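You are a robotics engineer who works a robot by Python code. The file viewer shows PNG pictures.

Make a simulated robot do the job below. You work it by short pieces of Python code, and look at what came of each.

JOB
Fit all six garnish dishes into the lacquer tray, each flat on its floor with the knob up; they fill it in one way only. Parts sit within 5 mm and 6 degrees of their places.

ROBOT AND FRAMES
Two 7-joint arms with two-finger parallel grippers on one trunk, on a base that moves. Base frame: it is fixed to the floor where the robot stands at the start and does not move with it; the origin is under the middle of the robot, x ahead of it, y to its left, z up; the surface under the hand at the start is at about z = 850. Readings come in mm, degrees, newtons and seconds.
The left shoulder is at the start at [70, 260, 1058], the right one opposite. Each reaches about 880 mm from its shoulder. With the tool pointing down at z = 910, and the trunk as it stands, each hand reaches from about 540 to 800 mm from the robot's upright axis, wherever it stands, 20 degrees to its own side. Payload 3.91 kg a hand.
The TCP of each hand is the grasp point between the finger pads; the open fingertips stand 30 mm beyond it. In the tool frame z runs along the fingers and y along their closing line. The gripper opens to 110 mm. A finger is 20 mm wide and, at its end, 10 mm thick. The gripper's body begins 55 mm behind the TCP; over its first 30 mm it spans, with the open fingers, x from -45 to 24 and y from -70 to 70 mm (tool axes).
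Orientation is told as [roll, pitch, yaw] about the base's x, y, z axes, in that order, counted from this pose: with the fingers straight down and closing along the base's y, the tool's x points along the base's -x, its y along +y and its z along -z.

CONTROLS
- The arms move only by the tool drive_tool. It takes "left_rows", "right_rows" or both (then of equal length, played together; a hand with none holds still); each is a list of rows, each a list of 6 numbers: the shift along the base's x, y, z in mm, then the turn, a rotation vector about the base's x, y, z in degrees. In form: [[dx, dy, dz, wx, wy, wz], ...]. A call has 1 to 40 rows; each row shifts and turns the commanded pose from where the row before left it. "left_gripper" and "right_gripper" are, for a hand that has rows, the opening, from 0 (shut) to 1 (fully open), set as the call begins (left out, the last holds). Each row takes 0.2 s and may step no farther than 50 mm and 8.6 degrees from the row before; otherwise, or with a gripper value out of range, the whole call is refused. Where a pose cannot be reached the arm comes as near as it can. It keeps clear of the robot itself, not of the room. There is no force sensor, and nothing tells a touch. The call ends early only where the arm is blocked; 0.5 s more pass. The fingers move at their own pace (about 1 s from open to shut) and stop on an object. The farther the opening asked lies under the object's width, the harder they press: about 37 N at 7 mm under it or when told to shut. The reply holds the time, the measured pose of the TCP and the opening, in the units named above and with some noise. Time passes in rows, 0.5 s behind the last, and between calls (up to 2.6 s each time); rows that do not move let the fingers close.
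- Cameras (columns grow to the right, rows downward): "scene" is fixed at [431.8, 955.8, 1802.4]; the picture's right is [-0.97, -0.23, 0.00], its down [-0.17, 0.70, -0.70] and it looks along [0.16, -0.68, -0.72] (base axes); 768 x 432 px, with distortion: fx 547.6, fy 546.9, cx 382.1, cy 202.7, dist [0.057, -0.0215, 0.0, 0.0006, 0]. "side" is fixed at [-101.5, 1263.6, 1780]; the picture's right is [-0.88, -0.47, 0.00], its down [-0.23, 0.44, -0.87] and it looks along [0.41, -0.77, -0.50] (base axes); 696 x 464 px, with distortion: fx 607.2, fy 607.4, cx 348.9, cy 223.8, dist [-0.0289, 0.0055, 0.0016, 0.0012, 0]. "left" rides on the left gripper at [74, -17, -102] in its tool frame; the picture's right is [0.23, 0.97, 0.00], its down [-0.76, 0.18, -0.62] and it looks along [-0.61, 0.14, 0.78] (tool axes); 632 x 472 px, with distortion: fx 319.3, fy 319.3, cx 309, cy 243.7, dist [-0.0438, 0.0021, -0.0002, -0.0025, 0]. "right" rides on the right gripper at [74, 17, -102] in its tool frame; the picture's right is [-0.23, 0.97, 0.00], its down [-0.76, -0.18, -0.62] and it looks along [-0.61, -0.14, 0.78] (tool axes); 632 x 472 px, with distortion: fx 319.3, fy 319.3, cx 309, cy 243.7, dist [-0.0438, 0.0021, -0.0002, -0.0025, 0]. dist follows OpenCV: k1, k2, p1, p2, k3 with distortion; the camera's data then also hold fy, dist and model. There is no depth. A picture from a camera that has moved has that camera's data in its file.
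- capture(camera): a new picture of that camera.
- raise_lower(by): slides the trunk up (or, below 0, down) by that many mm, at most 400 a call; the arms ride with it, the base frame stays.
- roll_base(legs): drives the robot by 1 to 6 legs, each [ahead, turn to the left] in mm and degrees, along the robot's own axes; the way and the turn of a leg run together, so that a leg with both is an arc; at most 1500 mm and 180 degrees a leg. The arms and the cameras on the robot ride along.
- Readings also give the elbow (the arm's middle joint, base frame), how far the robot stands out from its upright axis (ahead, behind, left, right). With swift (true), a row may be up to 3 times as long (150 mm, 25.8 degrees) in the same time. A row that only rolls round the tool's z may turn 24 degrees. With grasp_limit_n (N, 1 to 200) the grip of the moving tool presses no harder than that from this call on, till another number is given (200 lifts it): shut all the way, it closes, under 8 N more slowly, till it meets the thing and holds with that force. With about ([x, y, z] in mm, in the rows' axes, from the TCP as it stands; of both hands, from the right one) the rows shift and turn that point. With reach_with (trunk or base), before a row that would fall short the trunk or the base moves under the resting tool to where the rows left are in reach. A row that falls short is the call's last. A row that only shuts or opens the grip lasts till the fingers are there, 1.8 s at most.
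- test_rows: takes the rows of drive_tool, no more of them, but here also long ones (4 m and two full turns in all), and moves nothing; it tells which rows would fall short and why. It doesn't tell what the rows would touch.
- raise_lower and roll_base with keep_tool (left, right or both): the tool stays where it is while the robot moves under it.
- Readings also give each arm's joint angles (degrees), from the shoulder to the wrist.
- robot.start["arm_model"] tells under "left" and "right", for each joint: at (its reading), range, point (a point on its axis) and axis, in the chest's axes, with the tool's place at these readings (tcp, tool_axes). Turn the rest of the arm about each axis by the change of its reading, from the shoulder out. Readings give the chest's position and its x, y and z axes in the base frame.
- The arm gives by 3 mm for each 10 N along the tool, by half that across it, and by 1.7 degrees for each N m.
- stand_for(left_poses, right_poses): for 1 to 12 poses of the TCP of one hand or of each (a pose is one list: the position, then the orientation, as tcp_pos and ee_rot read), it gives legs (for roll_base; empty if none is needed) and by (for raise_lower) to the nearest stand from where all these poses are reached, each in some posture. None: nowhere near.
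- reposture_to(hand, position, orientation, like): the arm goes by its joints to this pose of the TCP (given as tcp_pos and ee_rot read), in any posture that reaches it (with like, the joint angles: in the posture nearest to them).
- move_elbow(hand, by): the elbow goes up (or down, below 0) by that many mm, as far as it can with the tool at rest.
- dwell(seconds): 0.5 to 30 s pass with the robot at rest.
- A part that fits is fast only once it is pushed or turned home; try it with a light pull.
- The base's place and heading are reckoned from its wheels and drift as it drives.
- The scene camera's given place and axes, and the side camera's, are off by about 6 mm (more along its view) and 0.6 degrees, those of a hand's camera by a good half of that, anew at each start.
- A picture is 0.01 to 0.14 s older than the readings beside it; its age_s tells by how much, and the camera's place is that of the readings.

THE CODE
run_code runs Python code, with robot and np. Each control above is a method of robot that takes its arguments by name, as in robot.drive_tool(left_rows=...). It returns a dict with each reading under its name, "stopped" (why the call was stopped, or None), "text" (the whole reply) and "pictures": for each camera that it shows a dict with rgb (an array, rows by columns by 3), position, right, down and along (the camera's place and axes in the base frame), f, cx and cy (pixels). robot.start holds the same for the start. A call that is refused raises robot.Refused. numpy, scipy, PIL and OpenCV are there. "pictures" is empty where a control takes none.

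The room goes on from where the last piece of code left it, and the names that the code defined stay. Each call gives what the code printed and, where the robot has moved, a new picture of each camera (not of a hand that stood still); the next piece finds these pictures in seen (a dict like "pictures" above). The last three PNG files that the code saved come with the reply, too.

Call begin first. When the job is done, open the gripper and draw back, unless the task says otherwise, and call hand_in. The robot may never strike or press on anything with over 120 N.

Request:
begin()

```text
The code runs in /workdir/runs/start0.
time: 0.0
left_tcp_pos: [383.4, -50.4, 1198.9]
left_ee_rot: [0.1, 0.1, 0.0]
left_grip_width: 110.2
left_joint angles: [163.0, -10.6, -119.9, 79.8, -52.2, 77.9, -171.4]
left_elbow: [189.5, 163.5, 1405.9]
right_tcp_pos: [327.0, -413.0, 1166.2]
right_ee_rot: [0.1, 0.0, 0.1]
right_grip_width: 109.8
right_joint angles: [3.9, 146.7, 21.5, 111.8, -82.3, 60.7, 126.1]
right_elbow: [77.2, -457.8, 1380.6]
trunk travel left (down, up): [-568.0, 372.0]
robot x, y, heading: [0.2, -1.1, 0.1]
stands out: [429.0, 284.0, 326.0, 539.0]
chest position: [0.5, -0.1, 1058.9]
chest axes: [[1.0, 0.0, -0.0001], [0.0, 1.0, 0.0002], [0.0001, -0.0002, 1.0]]
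at 0 s; pictures: scene, right, left, side
```

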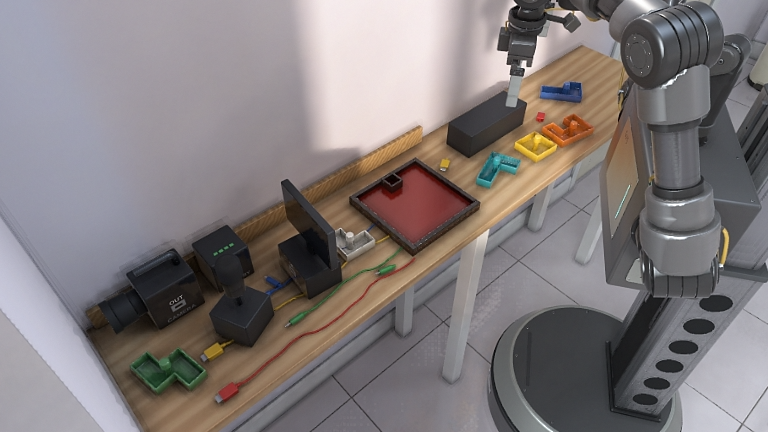

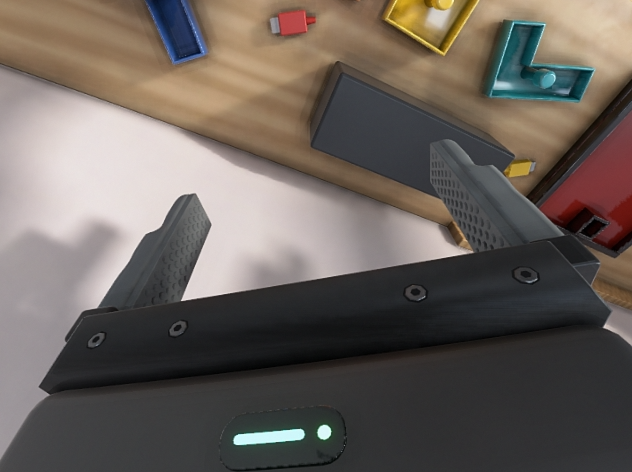

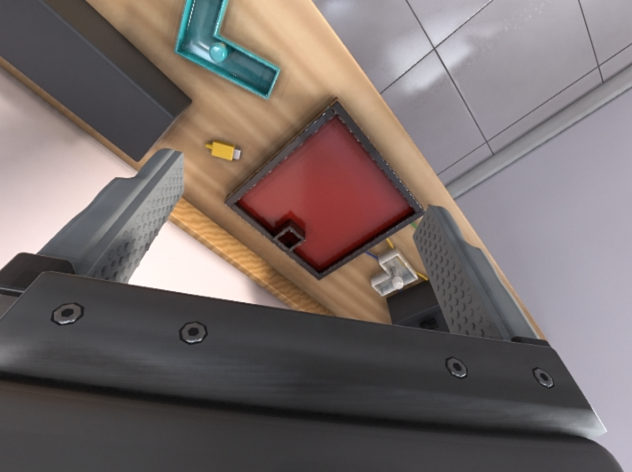

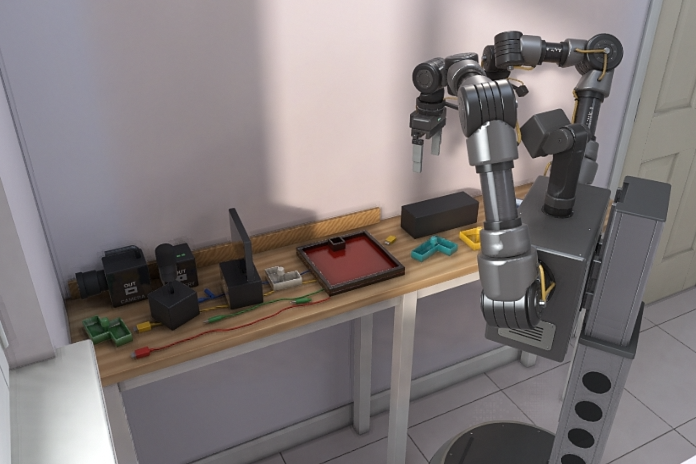

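```python
import cv2, json
from PIL import Image
S=robot.start
print(S.keys())
for k,v in S['pictures'].items():
    print(k,{a:(b if a!='rgb' else b.shape) for a,b in v.items()})
print(S['arm_model'])
def save(name,rgb,box=None,s=3):
    im=Image.fromarray(np.asarray(rgb).astype(np.uint8))
    if box: im=im.crop(box)
    im=im.resize((int(im.width*s),int(im.height*s)),Image.LANCZOS)
    im.save(name)
save('a.png',S['pictures']['scene']['rgb'],(330,60,630,270),4)
save('b.png',S['pictures']['scene']['rgb'],(80,160,420,432),4)
save('c.png',S['pictures']['side']['rgb'],(50,170,520,400),3)
```

```text
dict_keys(['stopped', 'text', 'time', 'left_tcp_pos', 'left_ee_rot', 'left_grip_width', 'left_joint angles', 'left_elbow', 'right_tcp_pos', 'right_ee_rot', 'right_grip_width', 'right_joint angles', 'right_elbow', 'trunk travel left (down, up)', 'robot x, y, heading', 'stands out', 'chest position', 'chest axes', 'pictures', 'arm_model'])
scene {'position': array([ 431.8,  955.8, 1802.4]), 'right': array([-0.9728, -0.2316,  0.    ]), 'down': array([-0.1656,  0.6958, -0.6989]), 'along': array([ 0.1618, -0.6799, -0.7152]), 'f': 547.6, 'cx': 382.1, 'cy': 202.7, 'fy': 546.9, 'dist': array([ 0.057 , -0.0215,  0.    ,  0.0006,  0.    ]), 'model': 'radial', 'age_s': 0.065, 'rgb': (432, 768, 3)}
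right {'position': array([ 253.9, -395.6, 1267.9]), 'right': array([2.276e-01, 9.738e-01, 6.000e-04]), 'down': array([ 0.7617, -0.1784,  0.6229]), 'along': array([ 0.6066, -0.1412, -0.7823]), 'f': 319.3, 'cx': 309.0, 'cy': 243.7, 'fy': 319.3, 'dist': array([-0.0438,  0.0021, -0.0002, -0.0025,  0.    ]), 'model': 'radial', 'age_s': 0.027, 'rgb': (472, 632, 3)}
left {'position': array([ 309.9,  -67.4, 1301.2]), 'right': array([-0.2282,  0.9736, -0.    ]), 'down': array([0.7612, 0.1784, 0.6236]), 'along': array([ 0.6071,  0.1423, -0.7818]), 'f': 319.3, 'cx': 309.0, 'cy': 243.7, 'fy': 319.3, 'dist': array([-0.0438,  0.0021, -0.0002, -0.0025,  0.    ]), 'model': 'radial', 'age_s': 0.023, 'rgb': (472, 632, 3)}
side {'position': array([-101.5, 1263.6, 1780. ]), 'right': array([-0.8824, -0.4704,  0.    ]), 'down': array([-0.233 ,  0.437 , -0.8688]), 'along': array([ 0.4087, -0.7666, -0.4952]), 'f': 607.2, 'cx': 348.9, 'cy': 223.8, 'fy': 607.4, 'dist': array([-0.0289,  0.0055,  0.0016,  0.0012,  0.    ]), 'model': 'radial', 'age_s': 0.108, 'rgb': (464, 696, 3)}
{'left': {'at': [162.99, -10.64, -119.94, 79.84, -52.19, 77.92, -171.35], 'range': [[-66.0, 170.0], [-23.0, 147.0], [-147.0, 147.0], [2.0, 144.0], [-84.0, 84.0], [-115.0, 115.0], [-172.0, 172.0]], 'point': [[69.9, 188.0, 0.0], [69.9, 260.4, 0.0], [102.5, 239.4, 106.7], [192.0, 164.2, 346.4], [308.5, -38.9, 347.0], [383.4, -50.3, 330.7], [383.4, -50.3, 275.7]], 'axis': [[0.0, -1.0, 0.0002], [-0.9563, 0.0001, 0.2924], [-0.2873, 0.1844, -0.9399], [0.8557, 0.4904, -0.1653], [-0.2069, 0.0314, -0.9779], [0.1498, 0.9887, 0.0], [0.0001, 0.0, 1.0]], 'slides': [False, False, False, False, False, False, False], 'tcp': [383.4, -50.3, 140.7], 'tool_axes': [[-1.0, -0.0005, 0.0001], [-0.0005, 1.0, 0.0], [-0.0001, 0.0, -1.0]]}, 'right': {'at':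 [3.88, 146.68, 21.45, 111.84, -82.26, 60.67, 126.06], 'range': [[-66.0, 170.0], [-23.0, 147.0], [-147.0, 147.0], [2.0, 144.0], [-84.0, 84.0], [-115.0, 115.0], [-172.0, 172.0]], 'point': [[69.9, -187.6, 0.1], [69.9, -259.9, 0.1], [63.5, -322.3, 94.8], [76.9, -458.3, 323.8], [287.8, -357.3, 335.6], [327.5, -411.9, 297.7], [327.6, -411.9, 242.7]], 'axis': [[0.0, -1.0, 0.0002], [-0.9977, 0.0, -0.0677], [-0.0566, -0.5492, 0.8338], [-0.3996, 0.7778, 0.4852], [0.2879, -0.396, 0.872], [0.8086, 0.5884, 0.0003], [0.0004, 0.0, -1.0]], 'slides': [False, False, False, False, False, False, False], 'tcp': [327.6, -411.9, 107.7], 'tool_axes': [[-1.0, 0.0004, -0.0004], [0.0004, 1.0, 0.0], [0.0004, 0.0, -1.0]]}}
at 0 s; pictures: a.png, b.png, c.png
```

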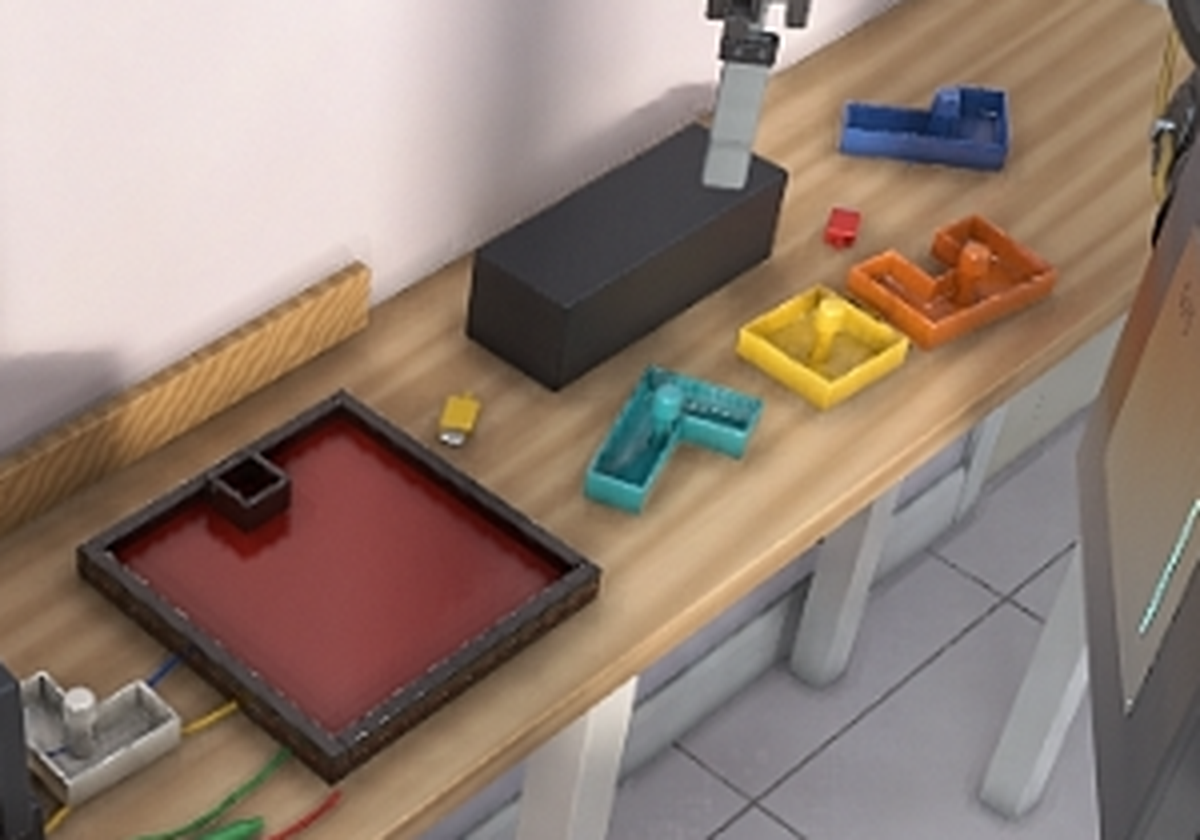

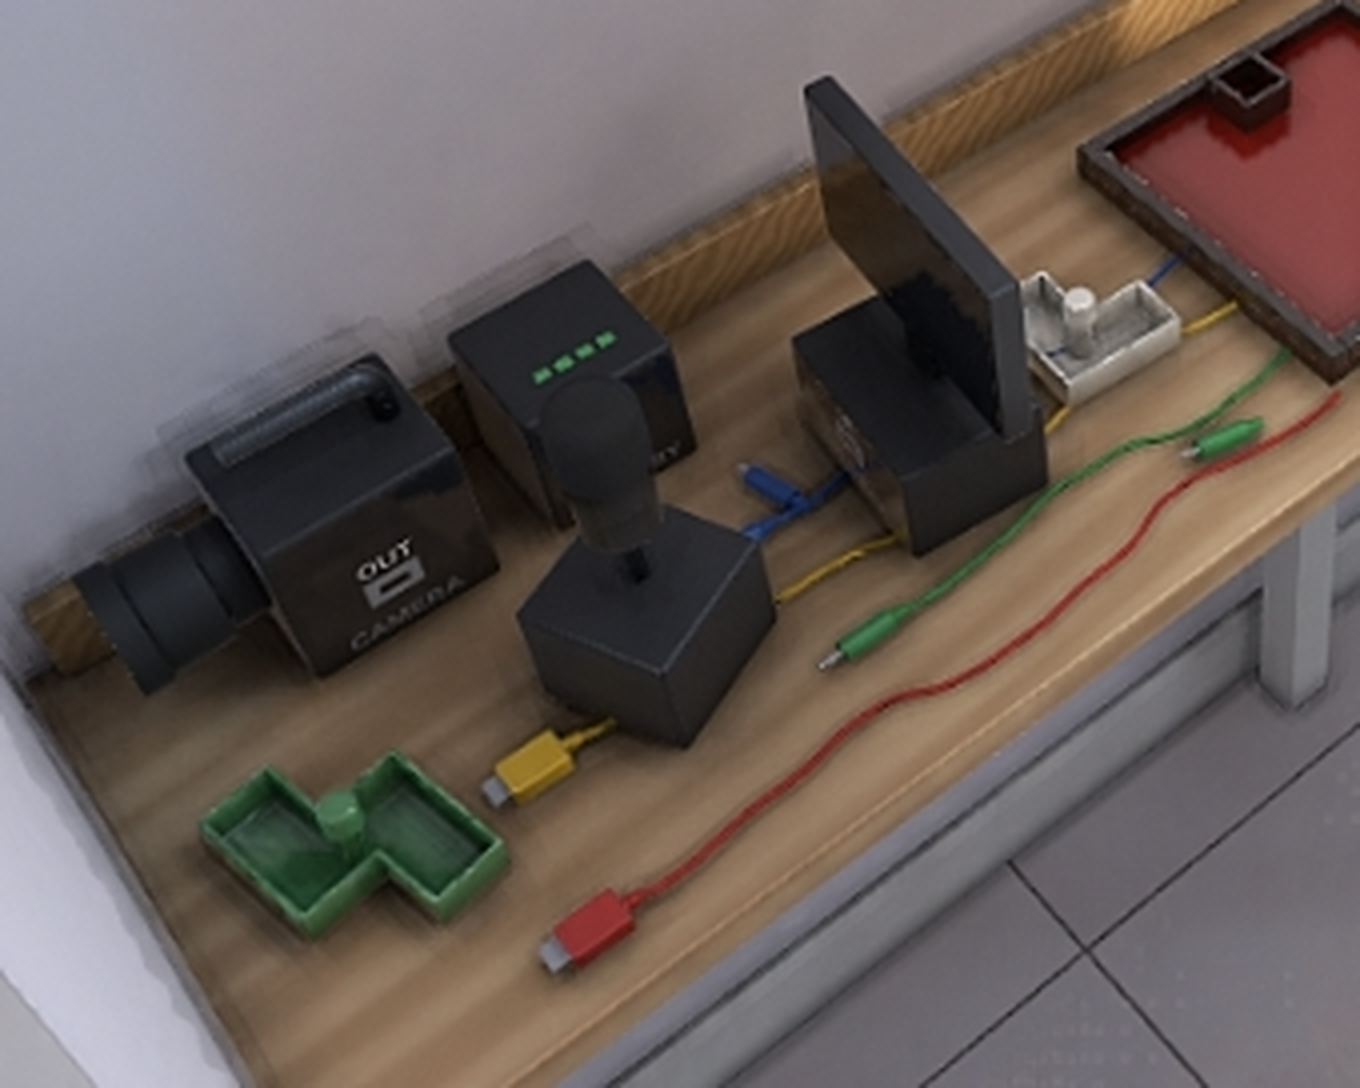

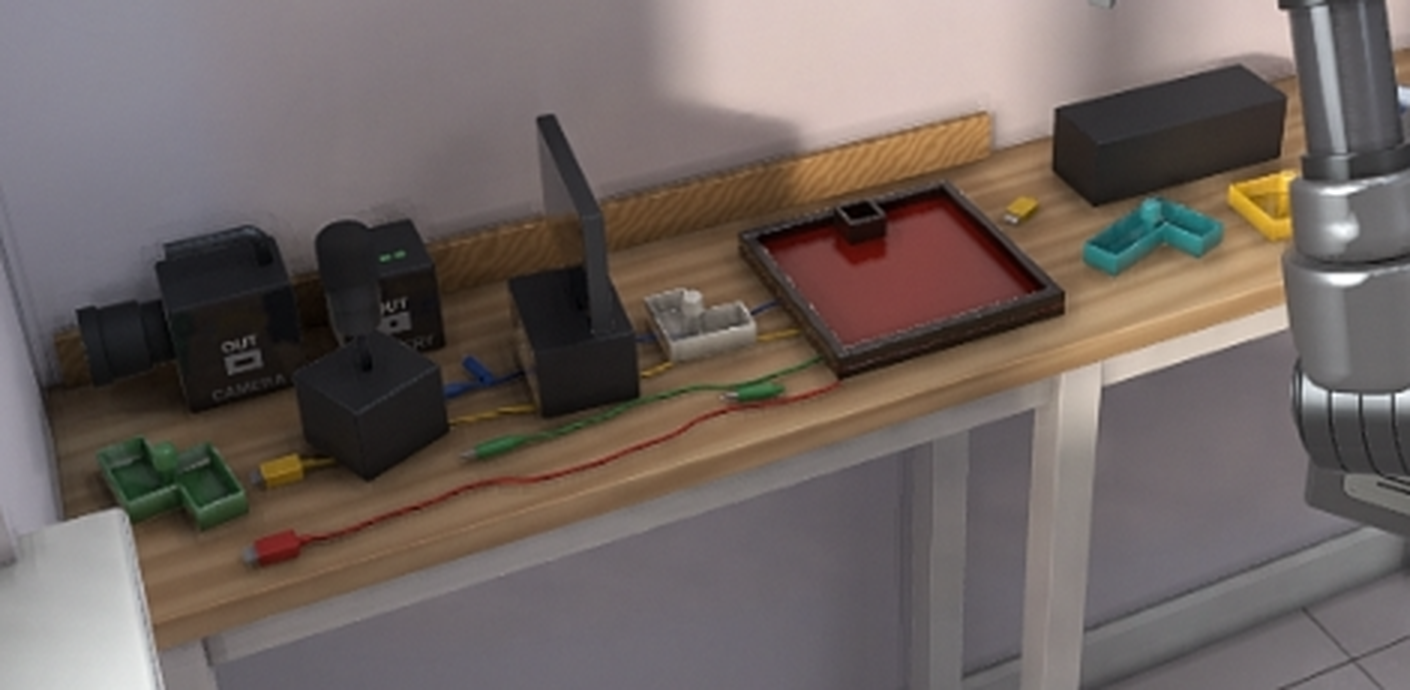

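```python
from scipy.spatial.transform import Rotation as Rot
def camR(c):
    R=np.array([c['right'],c['down'],c['along']],float)
    u,s,vt=np.linalg.svd(R); return u@vt
def K_(c): return np.array([[c['f'],0,c['cx']],[0,c.get('fy',c['f']),c['cy']],[0,0,1.]])
def proj(c,P):
    P=np.asarray(P,float); sh=P.shape[:-1]
    q=(P.reshape(-1,3)-np.asarray(c['position']))@camR(c).T
    x=q[:,0]/q[:,2]; y=q[:,1]/q[:,2]
    k1,k2,p1,p2,k3=c['dist']; r2=x*x+y*y
    d=1+k1*r2+k2*r2*r2+k3*r2**3
    xd=x*d+2*p1*x*y+p2*(r2+2*x*x); yd=y*d+p1*(r2+2*y*y)+2*p2*x*y
    uv=np.stack([c['f']*xd+c['cx'],c.get('fy',c['f'])*yd+c['cy']],1)
    uv[(q[:,2]<=1)|(r2>3.5)]=-1e4
    return uv.reshape(sh+(2,))
def ray(c,uv):
    uv=np.asarray(uv,float).reshape(-1,1,2)
    n=cv2.undistortPointsIter(uv,K_(c),np.asarray(c['dist'],float),None,None,(3,50,1e-9)).reshape(-1,2)
    d=np.c_[n,np.ones(len(n))]@camR(c)
    return d/np.linalg.norm(d,axis=1,keepdims=True)
def bp(c,uv,z):
    d=ray(c,uv); p=np.asarray(c['position'],float)
    return p+d*((z-p[2])/d[:,2])[:,None]
def tri(obs):
    A=np.zeros((3,3));b=np.zeros(3)
    for c,uv in obs:
        d=ray(c,uv)[0];M=np.eye(3)-np.outer(d,d);A+=M;b+=M@np.asarray(c['position'])
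    X=np.linalg.solve(A,b)
    return X,[np.round(proj(c,X)-uv,1) for c,uv in obs]
def ortho(c,z,x0,x1,y0,y1,s=1,grid=50,name=None):
    # picture: up=+x, left=+y
    xs=x1-np.arange(int((x1-x0)*s))/s; ys=y1-np.arange(int((y1-y0)*s))/s
    X,Y=np.meshgrid(xs,ys,indexing='ij')
    uv=proj(c,np.stack([X,Y,np.full_like(X,z)],-1)).astype(np.float32)
    im=cv2.remap(np.ascontiguousarray(c['rgb']).astype(np.uint8),uv[...,0],uv[...,1],cv2.INTER_CUBIC)
    if grid:
        ov=im.copy()
        for x in np.arange(np.ceil(x0/grid)*grid,x1,grid):
            r=int(round((x1-x)*s)); cv2.line(ov,(0,r),(im.shape[1],r),(255,255,255),1)
        for y in np.arange(np.ceil(y0/grid)*grid,y1,grid):
            r=int(round((y1-y)*s)); cv2.line(ov,(r,0),(r,im.shape[0]),(255,255,255),1)
        im=cv2.addWeighted(ov,.3,im,.7,0)
        for x in np.arange(np.ceil(x0/grid)*grid,x1,grid):
            r=int(round((x1-x)*s)); cv2.putText(im,str(int(x)),(2,r-2),0,.4,(255,255,0),1)
        for y in np.arange(np.ceil(y0/grid)*grid,y1,grid):
            r=int(round((y1-y)*s)); cv2.putText(im,str(int(y)),(r+2,12),0,.4,(255,255,0),1)
    if name: Image.fromarray(im).save(name)
    return im
P0=S['pictures']
ortho(P0['scene'],850,-100,1100,-900,900,0.8,100,'a.png')
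ortho(P0['left'],850,250,850,-400,400,1.6,50,'b.png')
ortho(P0['right'],850,150,700,-750,0,1.6,50,'c.png')
# triangulate tray corners
sc=P0['scene'];sd=P0['side'];l=P0['left']
for a,b,c in [((330+342/4,60+392/4),(50+946/3,170+183/3),(226,203)),((330+598/4,60+567/4),(50+1063/3,170+293/3),(337,101)),((330+333/4,60+757/4),(50+840/3,170+358/3),(424,211)),((330+78/4,60+548/4),(50+740/3,170+234/3),(320,279))]:
    print(tri([(sc,a),(sd,b),(l,c)]))
```

```text
(array([ 597.3188295 , -135.21989904,  858.49346055]), [array([ 1.4, -3.4]), array([-2.6,  1.7]), array([ 0.9, -2.6])])
(array([412.46283543,  -6.29208948, 860.58405425]), [array([ 2.7, -2.3]), array([-2.1,  2.1]), array([-0.7,  1.2])])
(array([539.60820017, 178.80695484, 864.36820318]), [array([ 2.7, -2.9]), array([-2.8,  2. ]), array([-0.1, -0.2])])
(array([722.60314614,  51.89257747, 865.60455335]), [array([ 2.3, -3.5]), array([-3.3,  1.6]), array([ 0.5, -1.8])])
at 0 s; pictures: a.png, b.png, c.png
```

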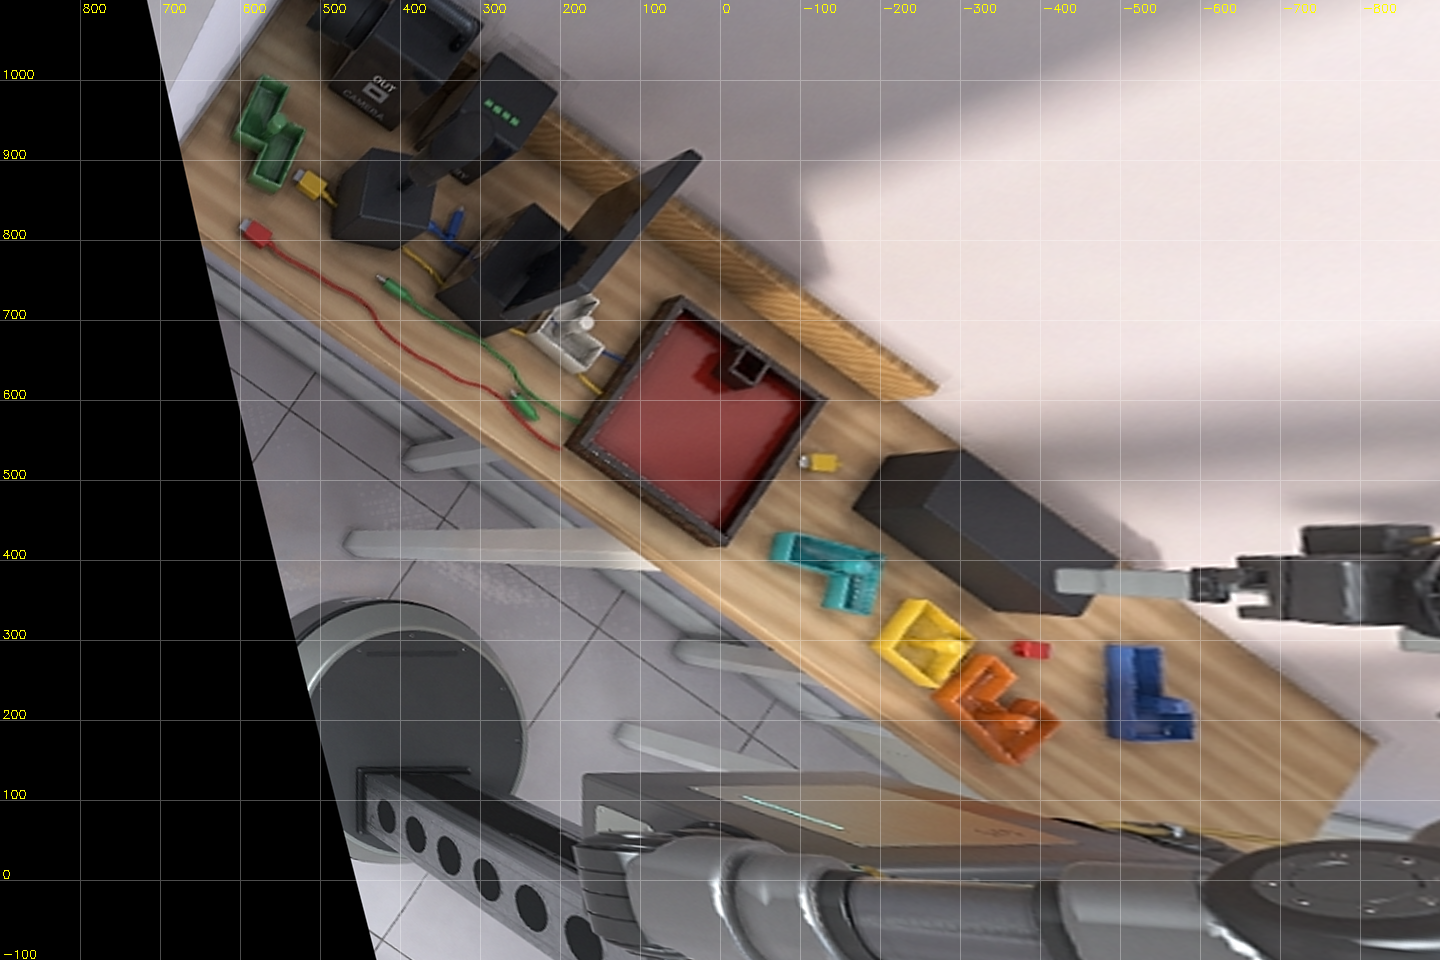

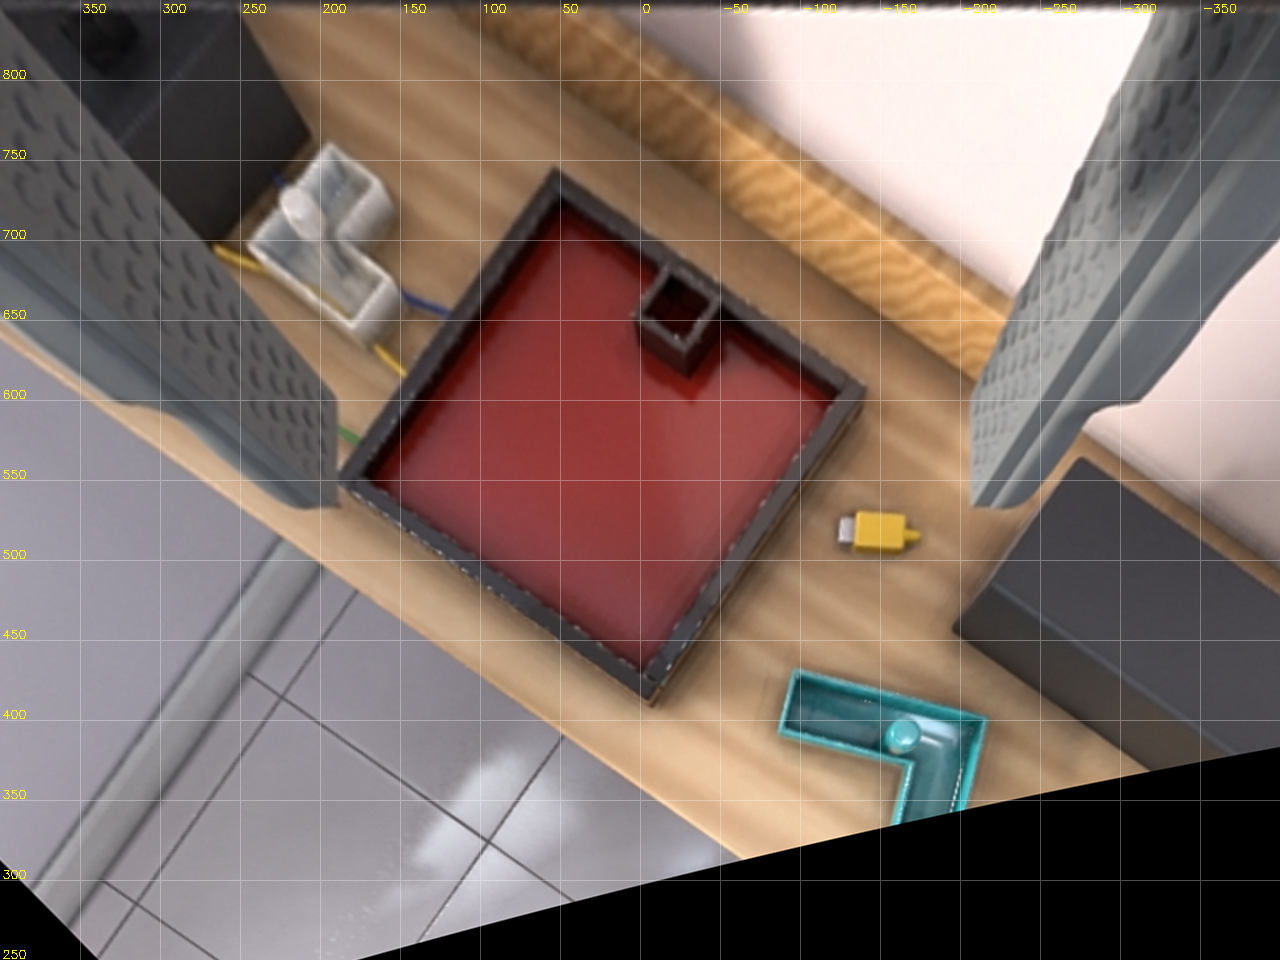

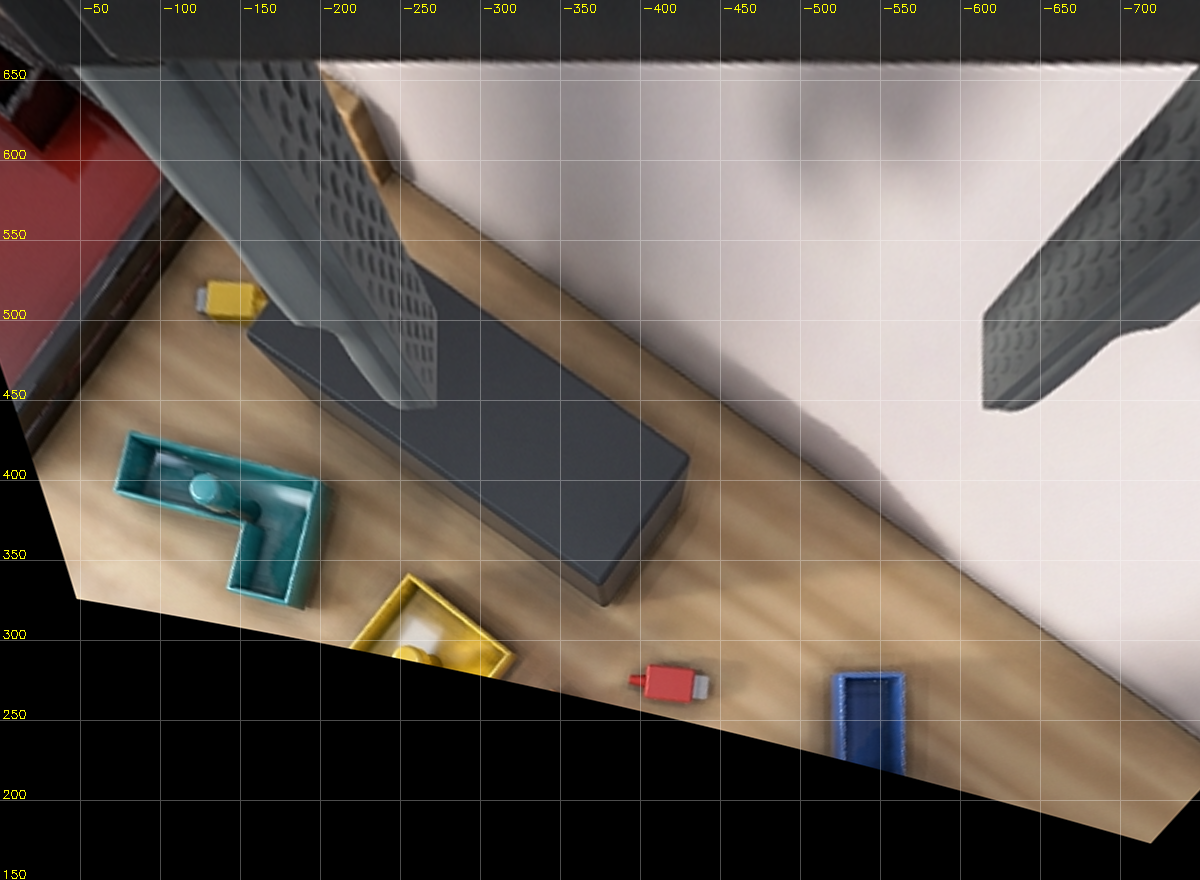

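```python
import time
shapes={'teal':["XXX","..X"],'blue':["X.","X.","XX"],'green':["X.","XX",".X"],'white':["X.","XX"],'yellow':["XX","XX"],'orange':["X.X","XXX"]}
def rots(s):
    a=np.array([[c=='X' for c in r] for r in s]); out=[]
    for k in range(4):
        b=np.rot90(a,k)
        if not any(b.shape==o.shape and (b==o).all() for _,o in out): out.append((k,b))
    return out
def solve(shapes,blocked=(0,2)):
    sols=[];G=np.full((5,5),'.');G[blocked]='#'
    def rec(rem):
        if not rem: sols.append(G.copy());return
        r,c=np.argwhere(G=='.')[0]
        for n in rem:
            for k,b in rots(shapes[n]):
                cs=np.argwhere(b);cs=cs-cs[0]+[r,c]
                if cs.min()<0 or cs.max()>4 or any(G[tuple(x)]!='.' for x in cs): continue
                for x in cs:G[tuple(x)]=n[0]
                rec([m for m in rem if m!=n])
                for x in cs:G[tuple(x)]='.'
    rec(list(shapes));return sols
for s in solve(shapes): print('\n'.join(''.join(r) for r in s),'\n')
TH=np.radians(-35.2); nv=np.array([np.cos(TH),np.sin(TH),0]); uv_=np.array([-np.sin(TH),np.cos(TH),0])
def nu(P): P=np.asarray(P);return np.round([P@nv,P@uv_,P[2]],1)
def B(x,y): return (80+x/4,160+y/4)
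def A(x,y): return (330+x/4,60+y/4)
def C(x,y): return (50+x/3,170+y/3)
pts={'mon top back':(B(818,80),C(546,117)),'mon top front':(B(1003,288),C(591,215)),'monbase front bottom L':(B(915,555),C(543,416)),'monbase front bottom R':(B(1047,480),C(640,396)),
'white knob':(B(1079,300),C(691,295)),'green knob':(B(338,808),C(163,450)),'mic top':(B(592,400),C(343,230)),'mic base corner':(B(686,746),C(368,478)),'cam top corner':(B(265,555),C(170,297)),'cam bottom':(B(320,675),C(192,410)),
'table corner':(B(28,685),C(52,388)),'teal knob':(A(667,395),C(1152,203)),'box top':(A(568,305),C(1097,146)),'box bot':(A(557,390),C(1095,205)),'strip top':(A(362,262),C(985,113))}
for k,(a,b) in pts.items():
    X,e=tri([(sc,a),(sd,b)]);print(k,X.round(),nu(X),e)
```

```text
ww#yy
gwbyy
ggboo
tgbbo
tttoo 

mon top back [ 809.  205. 1041.] [ 542.9  634.  1041. ] [array([ 2.7, -3.1]), array([-2.6,  2.1])]
mon top front [ 675.  322. 1045.] [ 365.8  652.2 1045.1] [array([ 2.8, -3.3]), array([-2.7,  2.1])]
monbase front bottom L [727. 347. 849.] [394.5 702.7 848.9] [array([ 3. , -3.2]), array([-3.1,  2. ])]
monbase front bottom R [676. 282. 844.] [389.9 619.5 844. ] [array([ 2.8, -3.1]), array([-2.9,  2.1])]
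white knob [681. 192. 890.] [446.1 549.1 890.4] [array([ 2.7, -3.3]), array([-2.8,  2.3])]
green knob [918. 565. 898.] [424.4 991.  897.6] [array([ 3.9, -3.1]), array([-3.5,  1.3])]
mic top [ 830.  428. 1046.] [ 431.   828.2 1046.2] [array([ 3. , -2.8]), array([-2.8,  1.5])]
mic base corner [797. 479. 854.] [374.8 851.2 853.9] [array([ 3.5, -3.3]), array([-3.4,  1.7])]
cam top corner [965. 496. 982.] [502.7 961.1 981.7] [array([ 4.9, -3.6]), array([-4.1,  1.5])]
cam bottom [983. 485. 858.] [523.9 963.5 857.8] [array([ 4. , -3.1]), array([-3.6,  1.4])]
table corner [1117.  519.  856.] [ 613.1 1067.9  855.9] [array([ 5.5, -3.4]), array([-4.5,  1.3])]
teal knob [ 388. -157.  879.] [407.9  95.  879. ] [array([ 2.3, -3.5]), array([-2.4,  2.9])]
box top [ 461. -199.  904.] [491.5 103.4 903.9] [array([ 1.6, -2.6]), array([-1.6,  2.1])]
box bot [ 459. -193.  839.] [485.9 107.  838.7] [array([ 2.1, -3.1]), array([-2.2,  2.5])]
strip top [ 604. -241.  884.] [632.1 151.1 883.7] [array([ 1.8, -2.9]), array([-1.9,  2.3])]
at 0 s; pictures: none, as the robot has not moved
```

```python
from scipy.optimize import least_squares
AM=S['arm_model']
def rodr(a,t):
    a=a/np.linalg.norm(a);Kx=np.array([[0,-a[2],a[1]],[a[2],0,-a[0]],[-a[1],a[0],0]]);return np.eye(3)+np.sin(t)*Kx+(1-np.cos(t))*Kx@Kx
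AMn={h:{k:np.array(v,float) for k,v in AM[h].items()} for h in AM}
def fk(h,q,full=False):
    m=AMn[h];R=np.eye(3);t=np.zeros(3);pts=[];axs=[]
    for i in range(7):
        p=m['point'][i];a=m['axis'][i]
        pts.append(R@p+t);axs.append(R@a)
        Ri=rodr(a,np.radians(q[i]-m['at'][i]));t=R@(p-Ri@p)+t;R=R@Ri
    P=R@m['tcp']+t;Rt=R@m['tool_axes'].T
    return (P,Rt,np.array(pts),np.array(axs)) if full else (P,Rt)
R0=np.diag([-1.,1,-1])
def rpy2R(e): return Rot.from_euler('xyz',e,degrees=True).as_matrix()@R0
def R2rpy(R): return Rot.from_matrix(R@R0.T).as_euler('xyz',degrees=True)
def ik(h,P,R,q0,it=80,center=0.15):
    m=AMn[h];lo,hi=m['range'].T;q=np.array(q0,float);mid=(lo+hi)/2;half=(hi-lo)/2
    for k in range(it):
        p,Rt,pts,axs=fk(h,q,True)
        e=np.r_[(P-p)/300,Rot.from_matrix(R@Rt.T).as_rotvec()]
        J=np.vstack([np.cross(axs,p-pts).T/300,axs.T])
        Jp=J.T@np.linalg.inv(J@J.T+1e-3*np.eye(6))
        g=-((q-mid)/half)**5*center if k<it-15 else np.zeros(7)
        dq=Jp@e+(np.eye(7)-np.linalg.pinv(J)@J)@g
        dq*=min(1,.4/np.abs(dq).max()) if np.abs(dq).max()>0 else 1
        q=np.clip(q+np.degrees(dq),lo,hi)
    return q,np.linalg.norm(e)*300,np.min(np.minimum(q-lo,hi-q))
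rng=np.random.default_rng(0)
def iks(h,P,R,n=8):
    lo,hi=AMn[h]['range'].T;out=[]
    for i in range(n):
        q,e,mg=ik(h,P,R,rng.uniform(lo*.7+hi*.3,lo*.3+hi*.7) if i%2 else rng.uniform(lo,hi))
        if e<1 and not any(np.abs(q-o[0]).max()<15 for o in out): out.append((q,mg))
    return sorted(out,key=lambda o:-o[1])
np.set_printoptions(suppress=True,linewidth=170,precision=2)
print(fk('left',np.zeros(7),True)[2:]);
for zc in (1058,1200,1330,1420):
  print('chest',zc)
  for h,nm,n_,u_ in [('right','blue',495,-330),('right','yellow',383,-48),('right','trayfar',510,400),('left','green',424,991),('left','tray',490,400)]:
    P=np.array([n_+80,u_-300,910-zc]);o=iks(h,P,R0,6)
    print(h,nm,[(q.round().tolist(),round(mg),fk(h,q,True)[2][3].round().tolist()) for q,mg in o[:2]])
```

```text
(array([[  69.9 ,  188.  ,    0.  ],
       [  69.9 ,  260.4 ,   -0.03],
       [  69.94,  260.32, -113.56],
       [ 100.98,  260.21, -378.43],
       [  69.99,  260.19, -610.51],
       [  70.1 ,  260.23, -688.01],
       [  70.12,  260.23, -743.01]]), array([[ 0., -1.,  0.],
       [ 1.,  0.,  0.],
       [-0.,  0.,  1.],
       [ 0., -1.,  0.],
       [ 1.,  0.,  0.],
       [ 0., -1.,  0.],
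       [-0.,  0.,  1.]]))
chest 1058
right blue [([112.0, 32.0, 132.0, 33.0, 75.0, 54.0, -155.0], 9, [364.0, -480.0, 97.0]), ([-57.0, 144.0, 4.0, 52.0, -45.0, 58.0, 110.0], 3, [344.0, -480.0, 143.0])]
right yellow [([-42.0, 139.0, 40.0, 118.0, -61.0, 23.0, 157.0], 8, [288.0, -494.0, 204.0]), ([127.0, 48.0, -121.0, 117.0, -77.0, 20.0, 155.0], 7, [300.0, -521.0, 152.0])]
right trayfar []
left green [([-49.0, 136.0, -0.0, 58.0, -49.0, 53.0, 100.0], 11, [294.0, 525.0, 154.0]), ([113.0, 35.0, 113.0, 39.0, 82.0, 40.0, -162.0], 2, [345.0, 500.0, 105.0])]
left tray [([115.0, 8.0, -112.0, 82.0, -75.0, 27.0, 163.0], 9, [418.0, 288.0, 149.0])]
chest 1200
right blue [([94.0, 41.0, -131.0, 29.0, -73.0, 34.0, 82.0], 11, [371.0, -491.0, 3.0]), ([50.0, 28.0, 28.0, 57.0, -14.0, -113.0, -26.0], 2, [338.0, -452.0, -188.0])]
right yellow [([102.0, 50.0, -114.0, 114.0, -74.0, 1.0, 153.0], 10, [332.0, -531.0, 42.0]), ([-61.0, 140.0, 35.0, 116.0, -49.0, 6.0, 157.0], 5, [345.0, -490.0, 124.0])]
right trayfar []
left green [([95.0, 55.0, -117.0, 37.0, -78.0, 20.0, 73.0], 6, [307.0, 557.0, 8.0]), ([110.0, 36.0, 143.0, 60.0, 33.0, 43.0, 159.0], 4, [355.0, 498.0, 78.0])]
left tray [([96.0, 10.0, -107.0, 80.0, -75.0, 9.0, 161.0], 9, [447.0, 294.0, 31.0])]
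chest 1330
right blue [([50.0, 34.0, 21.0, 28.0, -40.0, -84.0, 1.0], 26, [323.0, -483.0, -174.0])]
right yellow [([76.0, 49.0, -102.0, 102.0, -70.0, -13.0, 142.0], 14, [334.0, -524.0, -70.0])]
right trayfar []
left green [([49.0, 31.0, 27.0, 33.0, 51.0, -87.0, -91.0], 28, [327.0, 466.0, -188.0]), ([47.0, 44.0, 22.0, 24.0, -58.0, -79.0, 10.0], 22, [282.0, 531.0, -161.0])]
left tray [([77.0, 8.0, -99.0, 65.0, -75.0, -7.0, 148.0], 9, [438.0, 282.0, -89.0]), ([30.0, -9.0, -16.0, 79.0, 2.0, -110.0, 16.0], 5, [283.0, 193.0, -307.0])]
chest 1420
right blue []
right yellow [([12.0, -2.0, 24.0, 94.0, -27.0, -105.0, 3.0], 10, [175.0, -258.0, -365.0]), ([10.0, 8.0, -2.0, 93.0, 34.0, -106.0, -32.0], 9, [167.0, -314.0, -363.0])]
right trayfar []
left green [([46.0, 35.0, 29.0, 16.0, -0.0, -71.0, -45.0], 14, [303.0, 492.0, -190.0])]
left tray [([28.0, -9.0, -17.0, 65.0, 6.0, -95.0, 13.0], 14, [274.0, 193.0, -313.0]), ([39.0, -23.0, -1.0, 43.0, 75.0, -73.0, -59.0], 0, [315.0, 113.0, -249.0])]
at 0 s; pictures: none, as the robot has not moved
```

```python
def rodrV(a,t):
    a=a/np.linalg.norm(a);Kx=np.array([[0,-a[2],a[1]],[a[2],0,-a[0]],[-a[1],a[0],0]])
    return np.eye(3)+np.sin(t)[:,None,None]*Kx+(1-np.cos(t))[:,None,None]*(Kx@Kx)
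def fkV(h,Q):
    m=AMn[h];N=len(Q);R=np.tile(np.eye(3),(N,1,1));t=np.zeros((N,3));pts=[];axs=[]
    for i in range(7):
        p=m['point'][i];a=m['axis'][i];pts.append(R@p+t);axs.append(R@a)
        Ri=rodrV(a,np.radians(Q[:,i]-m['at'][i]));t=np.einsum('nij,nj->ni',R,p-Ri@p)+t;R=R@Ri
    return R@m['tcp']+t,R@m['tool_axes'].T,np.stack(pts,1),np.stack(axs,1)
def ikV(h,P,Q0,R=None,it=60):
    lo,hi=AMn[h]['range'].T;Q=Q0.copy();mid=(lo+hi)/2
    for k in range(it):
        p,Rt,pts,axs=fkV(h,Q)
        Jv=np.cross(axs,p[:,None]-pts).transpose(0,2,1)/300;Jw=axs.transpose(0,2,1)
        if R is None:
            e=np.c_[(P-p)/300,np.cross(Rt[:,:,2],[0,0,-1.])[:,:2]];J=np.concatenate([Jv,Jw[:,:2]],1)
        else:
            e=np.c_[(P-p)/300,Rot.from_matrix(R@Rt.transpose(0,2,1)).as_rotvec()];J=np.concatenate([Jv,Jw],1)
        Jp=J.transpose(0,2,1)@np.linalg.inv(J@J.transpose(0,2,1)+3e-4*np.eye(J.shape[1]))
        g=(np.exp(-(Q-lo)/10)-np.exp(-(hi-Q)/10))*(.6 if k<it-10 else 0)
        dq=np.einsum('nij,nj->ni',Jp,e-np.einsum('nij,nj->ni',J,g))+g
        dq*=np.minimum(1,.4/(np.abs(dq).max(1)+1e-9))[:,None]
        Q=np.clip(Q+np.degrees(dq),lo,hi)
    ok=(np.linalg.norm(e,axis=1)<.005)&(Rt[:,2,2]<0 )
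    return Q,np.where(ok,np.minimum(Q-lo,hi-Q).min(1),-1),pts
xs=np.arange(700,150,-50);ys=np.arange(250,-800,-50)
fam={'out':[90,40,-105,80,-70,0,0],'down':[25,15,10,80,0,-100,0],'flip':[-45,135,15,80,-50,50,0]}
for zc,fs in [(950,['out','flip']),(1100,['out','flip']),(1250,['out']),(1330,['out','down']),(1400,['out','down'])]:
  for f in fs:
    X,Y=np.meshgrid(xs,ys,indexing='ij');P=np.c_[X.ravel(),Y.ravel(),np.full(X.size,910-zc)]
    Q,mg,_=ikV('right',P,np.tile(np.array(fam[f],float),(len(P),1)))
    print(zc,f);print('    '+''.join('%4d'%(y/10) for y in ys))
    for x,r in zip(xs,mg.reshape(X.shape)): print('%4d'%x+''.join('%4d'%v if v>=0 else '   .' for v in r))
```

```text
8   7   7
 400   .   .   .   .   .   .   .   .   .   .   2   6   9  10  11  11  11  11  10  10  10
 350   .   .   .   .   .   .   .   .   .   0   5   7   9  13  13  12  12  12  11  12  12
 300   .   .   .   .   .   .   .   .   .   .   .   .   0   4  10  12  12  11  11  12  12
 250   .   .   .   .   .   .   .   .   .   .   .   .   .   .   2  10  10  10  10  11  12
 200   .   .   .   .   .   .   .   .   .   .   .   .   .   .   .   4   8   7   8   9  11
1100 out
      25  20  15  10   5   0  -5 -10 -15 -20 -25 -30 -35 -40 -45 -50 -55 -60 -65 -70 -75
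 700   .   .   .   .   .   .   .   .   0   4   5   3   .   .   .   .   .   .   .   .   .
 650   .   .   .   .   .   3  12  16  17  17  16  15  13  12  10   2   .   .   .   .   .
 600   .   .   .   .   3  12  20  21  20  19  18  17  15  13  11  10   7   .   .   .   .
 550   .   .   .   0   9  17  24  23  22  21  19  17  15  13  11   9   8   6   4   .   .
 500   .   .   .   4  12  19  25  25  24  22  20  17  15  13  10   8   6   5   4   2   .
 450   .   .   .   6  13  20  27  26  23  21  20  17  14  11   8   5   3   1   1   0   0
 400   .   .   .   7  13  20  22  17  13  10   9   9  12   9   5   1   .   .   .   .   .
 350   .   .   .   6  12  19  13   7   3   0   .   .   1   5   1   .   .   .   .   .   .
 300   .   .   .   4  10  13   5   .   .   .   .   .   .   .   .   .  18  24  24  25   .
 250   .   .   .   0   6   6   .   .   .   .   .   .   .   .   .   3  11  21  23  24  25
 200   .   .   .   .   1   1   .   .   .   .   .   .   .   .   .   .   6  16  20  21  23
1100 flip
      25  20  15  10   5   0  -5 -10 -15 -20 -25 -30 -35 -40 -45 -50 -55 -60 -65 -70 -75
 700   .   .   .   .   .   .   .   .   .   .   .   .   .   .   .   .   .   .   .   .   .
 650   .   .   .   .   .   .   .   .   .   .   .   .   .   .   .   .   .   .   .   .   .
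 600   .   .   .   .   .   .   .   .   .   .   .   .   .   .   1   2   1   0   0   .   .
 550   .   .   .   .   .   .   .   .   .   .   .   .   2   5   7   9   9   9   7   4   .
 500   .   .   .   .   .   .   .   .   .   .   .   2   6  10  12  14  15  15  15  13   7
 450   .   .   .   .   .   .   .   .   .   .   0   5  10  14  17  18  20  20  20  19  17
 400   .   .   .   .   .   .   .   .   .   .   2   8  11  15  20  22  23  23  23  23  23
 350   .   .   .   .   .   .   .   .   .   .   .   .   1   5  11  17  24  24  24  25  25
 300   .   .   .   .   .   .   .   .   .   .   .   .   .   .   2   9  18  24  24  25  26
 250   .   .   .   .   .   .   .   .   .   .   .   .   .   .   .   3  11  21  23  24  25
 200   .   .   .   .   .   .   .   .   .   .   .   .   .   .   .   .   6  16  20  21  23
1250 out
      25  20  15  10   5   0  -5 -10 -15 -20 -25 -30 -35 -40 -45 -50 -55 -60 -65 -70 -75
 700   .   .   .   .   .   .   .   .   .   5   8   7   2   .   .   .   .   .   .   .   .
 650   .   .   .   .   .   1  11  19  20  20  20  20  19  19  18  11   .   .   .   .   .
 600   .   .   .   .   1  11  19  22  22  22  22  21  21  20  19  19  18  10   .   .   .
 550   .   .   .   .   8  16  23  23  23  23  22  21  21  20  19  19  18  18  17   .   .
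 500   .   .   .   3  11  18  24  24  24  23  22  21  20  19  19  18  17  17  17  17   .
 450   .   .   .   5  12  19  24  24  24  23  22  20  19  18  17  17  16  16  16  16  17
 400   .   .   .   4  11  18  24  24  20  17  16  17  18  17  16  15  14  13  14  14  15
 350   .   .   .   3   9  15  20  14  10   7   6   7   9  13  14  12  11  10  10  11  13
 300   .   .   .   0   6  11  12   6   1   .   .   .   0   4  10   9   9  11  12  11  10
 250   .   .   .   .   1   6   5   .   .   .   .   .   .   .   2  10  19  23  24  23  19
 200   .   .   .   .   .   .   0   .   .   .   .   .   .   .   .   5  14  23  32  32  30
1330 out
      25  20  15  10   5   0  -5 -10 -15 -20 -25 -30 -35 -40 -45 -50 -55 -60 -65 -70 -75
 700   .   .   .   .   .   .   .   .   .   .   .   .   .   .   .   .   .   .   .   .   .
 650   .   .   .   .   .   .   2  15  22  22  22  22  22  23  16   .   .   .   .   .   .
 600   .   .   .   .   .   8  17  22  23  23  24  24  24  24  23  23  22   0   .   .   .
 550   .   .   .   .   6  15  22  23  24  24  24  24  24  24  24  24  24  24  12   .   .
 500   .   .   .   2  10  17  23  24  24  24  24  24  24  24  24  24  24  24  24  16   .
 450   .   .   .   4  11  18  23  24  24  24  23  23  23  23  24  24  24  24  24  25  14
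 400   .   .   .   4  11  18  23  23  23  23  22  22  23  23  23  23  24  24  25  25  26
 350   .   .   .   3   9  16  22  22  20  17  16  17  19  22  23  23  24  25  25  26  26
 300   .   .   .   1   6  12  18  16  12   9   8   8  10  14  19  24  26  27  28  28  28
 250   .   .   .   .   2   7  13   9   5   2   0   1   3   8  13  19  27  32  33  33  32
 200   .   .   .   .   .   1   5   4   .   .   .   .   .   2   8  15  22  31  39  39  39
1330 down
      25  20  15  10   5   0  -5 -10 -15 -20 -25 -30 -35 -40 -45 -50 -55 -60 -65 -70 -75
 700   .   .   .   .   .   .   .  10  16  21  24  25  26  22   .   .   .   .   .   .   .
 650   .   .   .   .   .   5  11  12  14  13  12  12  13  15  18  23  18   .   .   .   .
 600   .   .   .   .   3   5   9   8   6   5   5   5   6   7  10  13  17  24   .   .   .
 550   .   .   .   .   3   7   4   2   1   0   0   0   1   2   3   6   9  14  20   8   .
 500   .   .   .   0   5   2   0   .   .   .   .   .   .   .   .   1   4   7  12  20   9
 450   .   .   .   4   0   .   .   .   .   .   .   .   .   .   .   .   0   3   7  12  21
 400   .   .   0   0   .   .   .   .   .   .   .   .   .   .   .   .   .   0   3   8  14
 350   .   .   1   .   .   .   .   .   .   .   .   .   .   .   .   .   .   .   0   4  10
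 300   .   .   .   .   .   .   .   .   .   .   .   .   .   .   .   .   .   .   .   1   6
 250   .   .   .   .   .   .   .   .   .   .   .   .   .   .   .   .   .   .   .   0   4
 200   .   0   .   .   .   .   .   .   .   .   .   .   .   .   .   .   .   .   .   .   2
1400 out
      25  20  15  10   5   0  -5 -10 -15 -20 -25 -30 -35 -40 -45 -50 -55 -60 -65 -70 -75
 700   .   .   .   .   .   .   .   .   .   .   .   .   .   .   .   .   .   .   .   .   .
 650   .   .   .   .   .   .   .   .   6  16  20  20  16   6   .   .   .   .   .   .   .
 600   .   .   .   .   .   0  12  21  24  25  26  26  27  27  27  24   3   .   .   .   .
 550   .   .   .   .   0  12  20  24  25  26  26  27  27  28  28  28  29  21   .   .   .
 500   .   .   .   .   8  16  23  24  25  26  26  27  27  28  29  29  30  30  29   0   .
 450   .   .   .   3  11  18  23  24  25  25  26  27  27  28  29  30  30  31  31  30   .
 400   .   .   .   5  11  18  22  23  24  25  25  26  27  28  30  31  32  32  33  33  26
 350   .   .   .   4  11  17  21  22  23  23  24  25  27  29  31  32  34  35  36  36  36
 300   .   .   .   3   8  15  19  20  21  21  20  20  22  25  29  35  37  39  40  40  39
 250   .   .   .   0   5  11  16  17  17  14  13  14  16  19  24  29  36  44  45  45  45
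 200   .   .   .   .   1   6  11  13  12   9   8   9  11  14  19  25  32  40  44  44  45
1400 down
      25  20  15  10   5   0  -5 -10 -15 -20 -25 -30 -35 -40 -45 -50 -55 -60 -65 -70 -75
 700   .   .   .   .   .   .   .   .   .   .   .   .   .   .   .   .   .   .   .   .   .
 650   .   .   .   .   .   .   8  15  19  22  24  26  27  29  28   .   .   .   .   .   .
 600   .   .   .   .   1   8  12  14  16  17  17  17  18  19  22  25  32   .   .   .   .
 550   .   .   .   .   5   8  11  14  13  12  12  12  12  14  15  18  21  27  19   .   .
 500   .   .   .   1   5  10  11  10   9   8   8   8   8   9  11  13  16  20  25  23   .
 450   .   .   .   3   8  10   8   7   6   5   5   5   6   6   8   9  11  15  19  26  16
 400   .   .   0   6   9   7   6   5   4   4   4   4   4   5   5   7   8  11  15  20  28
 350   .   .   2   9   7   5   4   4   4   4   4   4   4   4   4   5   6   9  12  16  23
 300   .   .   5   8   6   4   4   4   4   5   5   5   4   4   4   4   5   7   9  13  19
 250   .   0   7   6   5   4   4   5   6   7   8   7   6   5   4   4   4   6   8  11  16
 200   .   2   8   6   4   4   5   6   9  10   9   9  10   7   4   4   4   5   7  10  14
at 0 s; pictures: none, as the robot has not moved
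```

```python
def st(r):
    global L; L=r
    print('t',r.get('time'),'stopped',r['stopped'],'base',r.get('robot x, y, heading'),'chest',r.get('chest position'))
    for h in ('left','right'):
        if h+'_tcp_pos' in r: print(' ',h,r[h+'_tcp_pos'],r[h+'_ee_rot'],r[h+'_grip_width'],r.get(h+'_joint angles'),r.get(h+'_elbow'))
r=robot.raise_lower(by=250);st(r)
r=robot.roll_base(legs=[[0,-58.4],[-272,0]]);st(r)
print(r['text'])
```

```text
t 3.5 stopped None base [0.2, -1.1, 0.1] chest [-0.4, -0.3, 1306.9]
  left [384.6, -50.5, 1448.6] [0.1, 0.2, 0.0] 110.2 [163.0, -10.7, -119.9, 79.6, -52.6, 78.0, -171.8] [191.8, 164.4, 1652.2]
  right [327.9, -411.7, 1415.3] [0.2, 0.0, 0.1] 109.8 [3.8, 146.7, 21.5, 111.7, -82.4, 60.7, 125.9] [78.0, -461.8, 1633.7]
t 12.1 stopped stopped in leg 2: the robot was blocked (the scanner: something stands in the base's way); the commanded pose is now the measured one base [-97.9, 151.6, -58.0] chest [-94.5, 153.5, 1307.5]
  left [65.2, -197.6, 1449.2] [0.0, 0.0, -57.9] 110.2 [163.1, -10.8, -120.0, 79.5, -52.5, 78.2, -171.8] [144.3, 75.4, 1652.0]
  right [-269.8, -345.1, 1414.8] [-0.1, 0.0, -58.0] 109.8 [3.8, 146.7, 21.5, 111.7, -82.4, 60.7, 125.9] [-444.1, -155.4, 1631.7]
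time: 12.1
left_tcp_pos: [65.2, -197.6, 1449.2]
left_ee_rot: [0.0, 0.0, -57.9]
left_grip_width: 110.2
left_joint angles: [163.1, -10.8, -120.0, 79.5, -52.5, 78.2, -171.8]
left_elbow: [144.3, 75.4, 1652.0]
right_tcp_pos: [-269.8, -345.1, 1414.8]
right_ee_rot: [-0.1, 0.0, -58.0]
right_grip_width: 109.8
right_joint angles: [3.8, 146.7, 21.5, 111.7, -82.4, 60.7, 125.9]
right_elbow: [-444.1, -155.4, 1631.7]
trunk travel left (down, up): [-817.0, 123.0]
robot x, y, heading: [-97.9, 151.6, -58.0]
stands out: [429.0, 284.0, 326.0, 539.0]
chest position: [-94.5, 153.5, 1307.5]
chest axes: [[0.5315, -0.847, -0.0001], [0.847, 0.5315, 0.0002], [-0.0001, -0.0002, 1.0]]
stopped in leg 2: the robot was blocked (the scanner: something stands in the base's way); the commanded pose is now the measured one
at 12 s; pictures: scene, right, left, side
```

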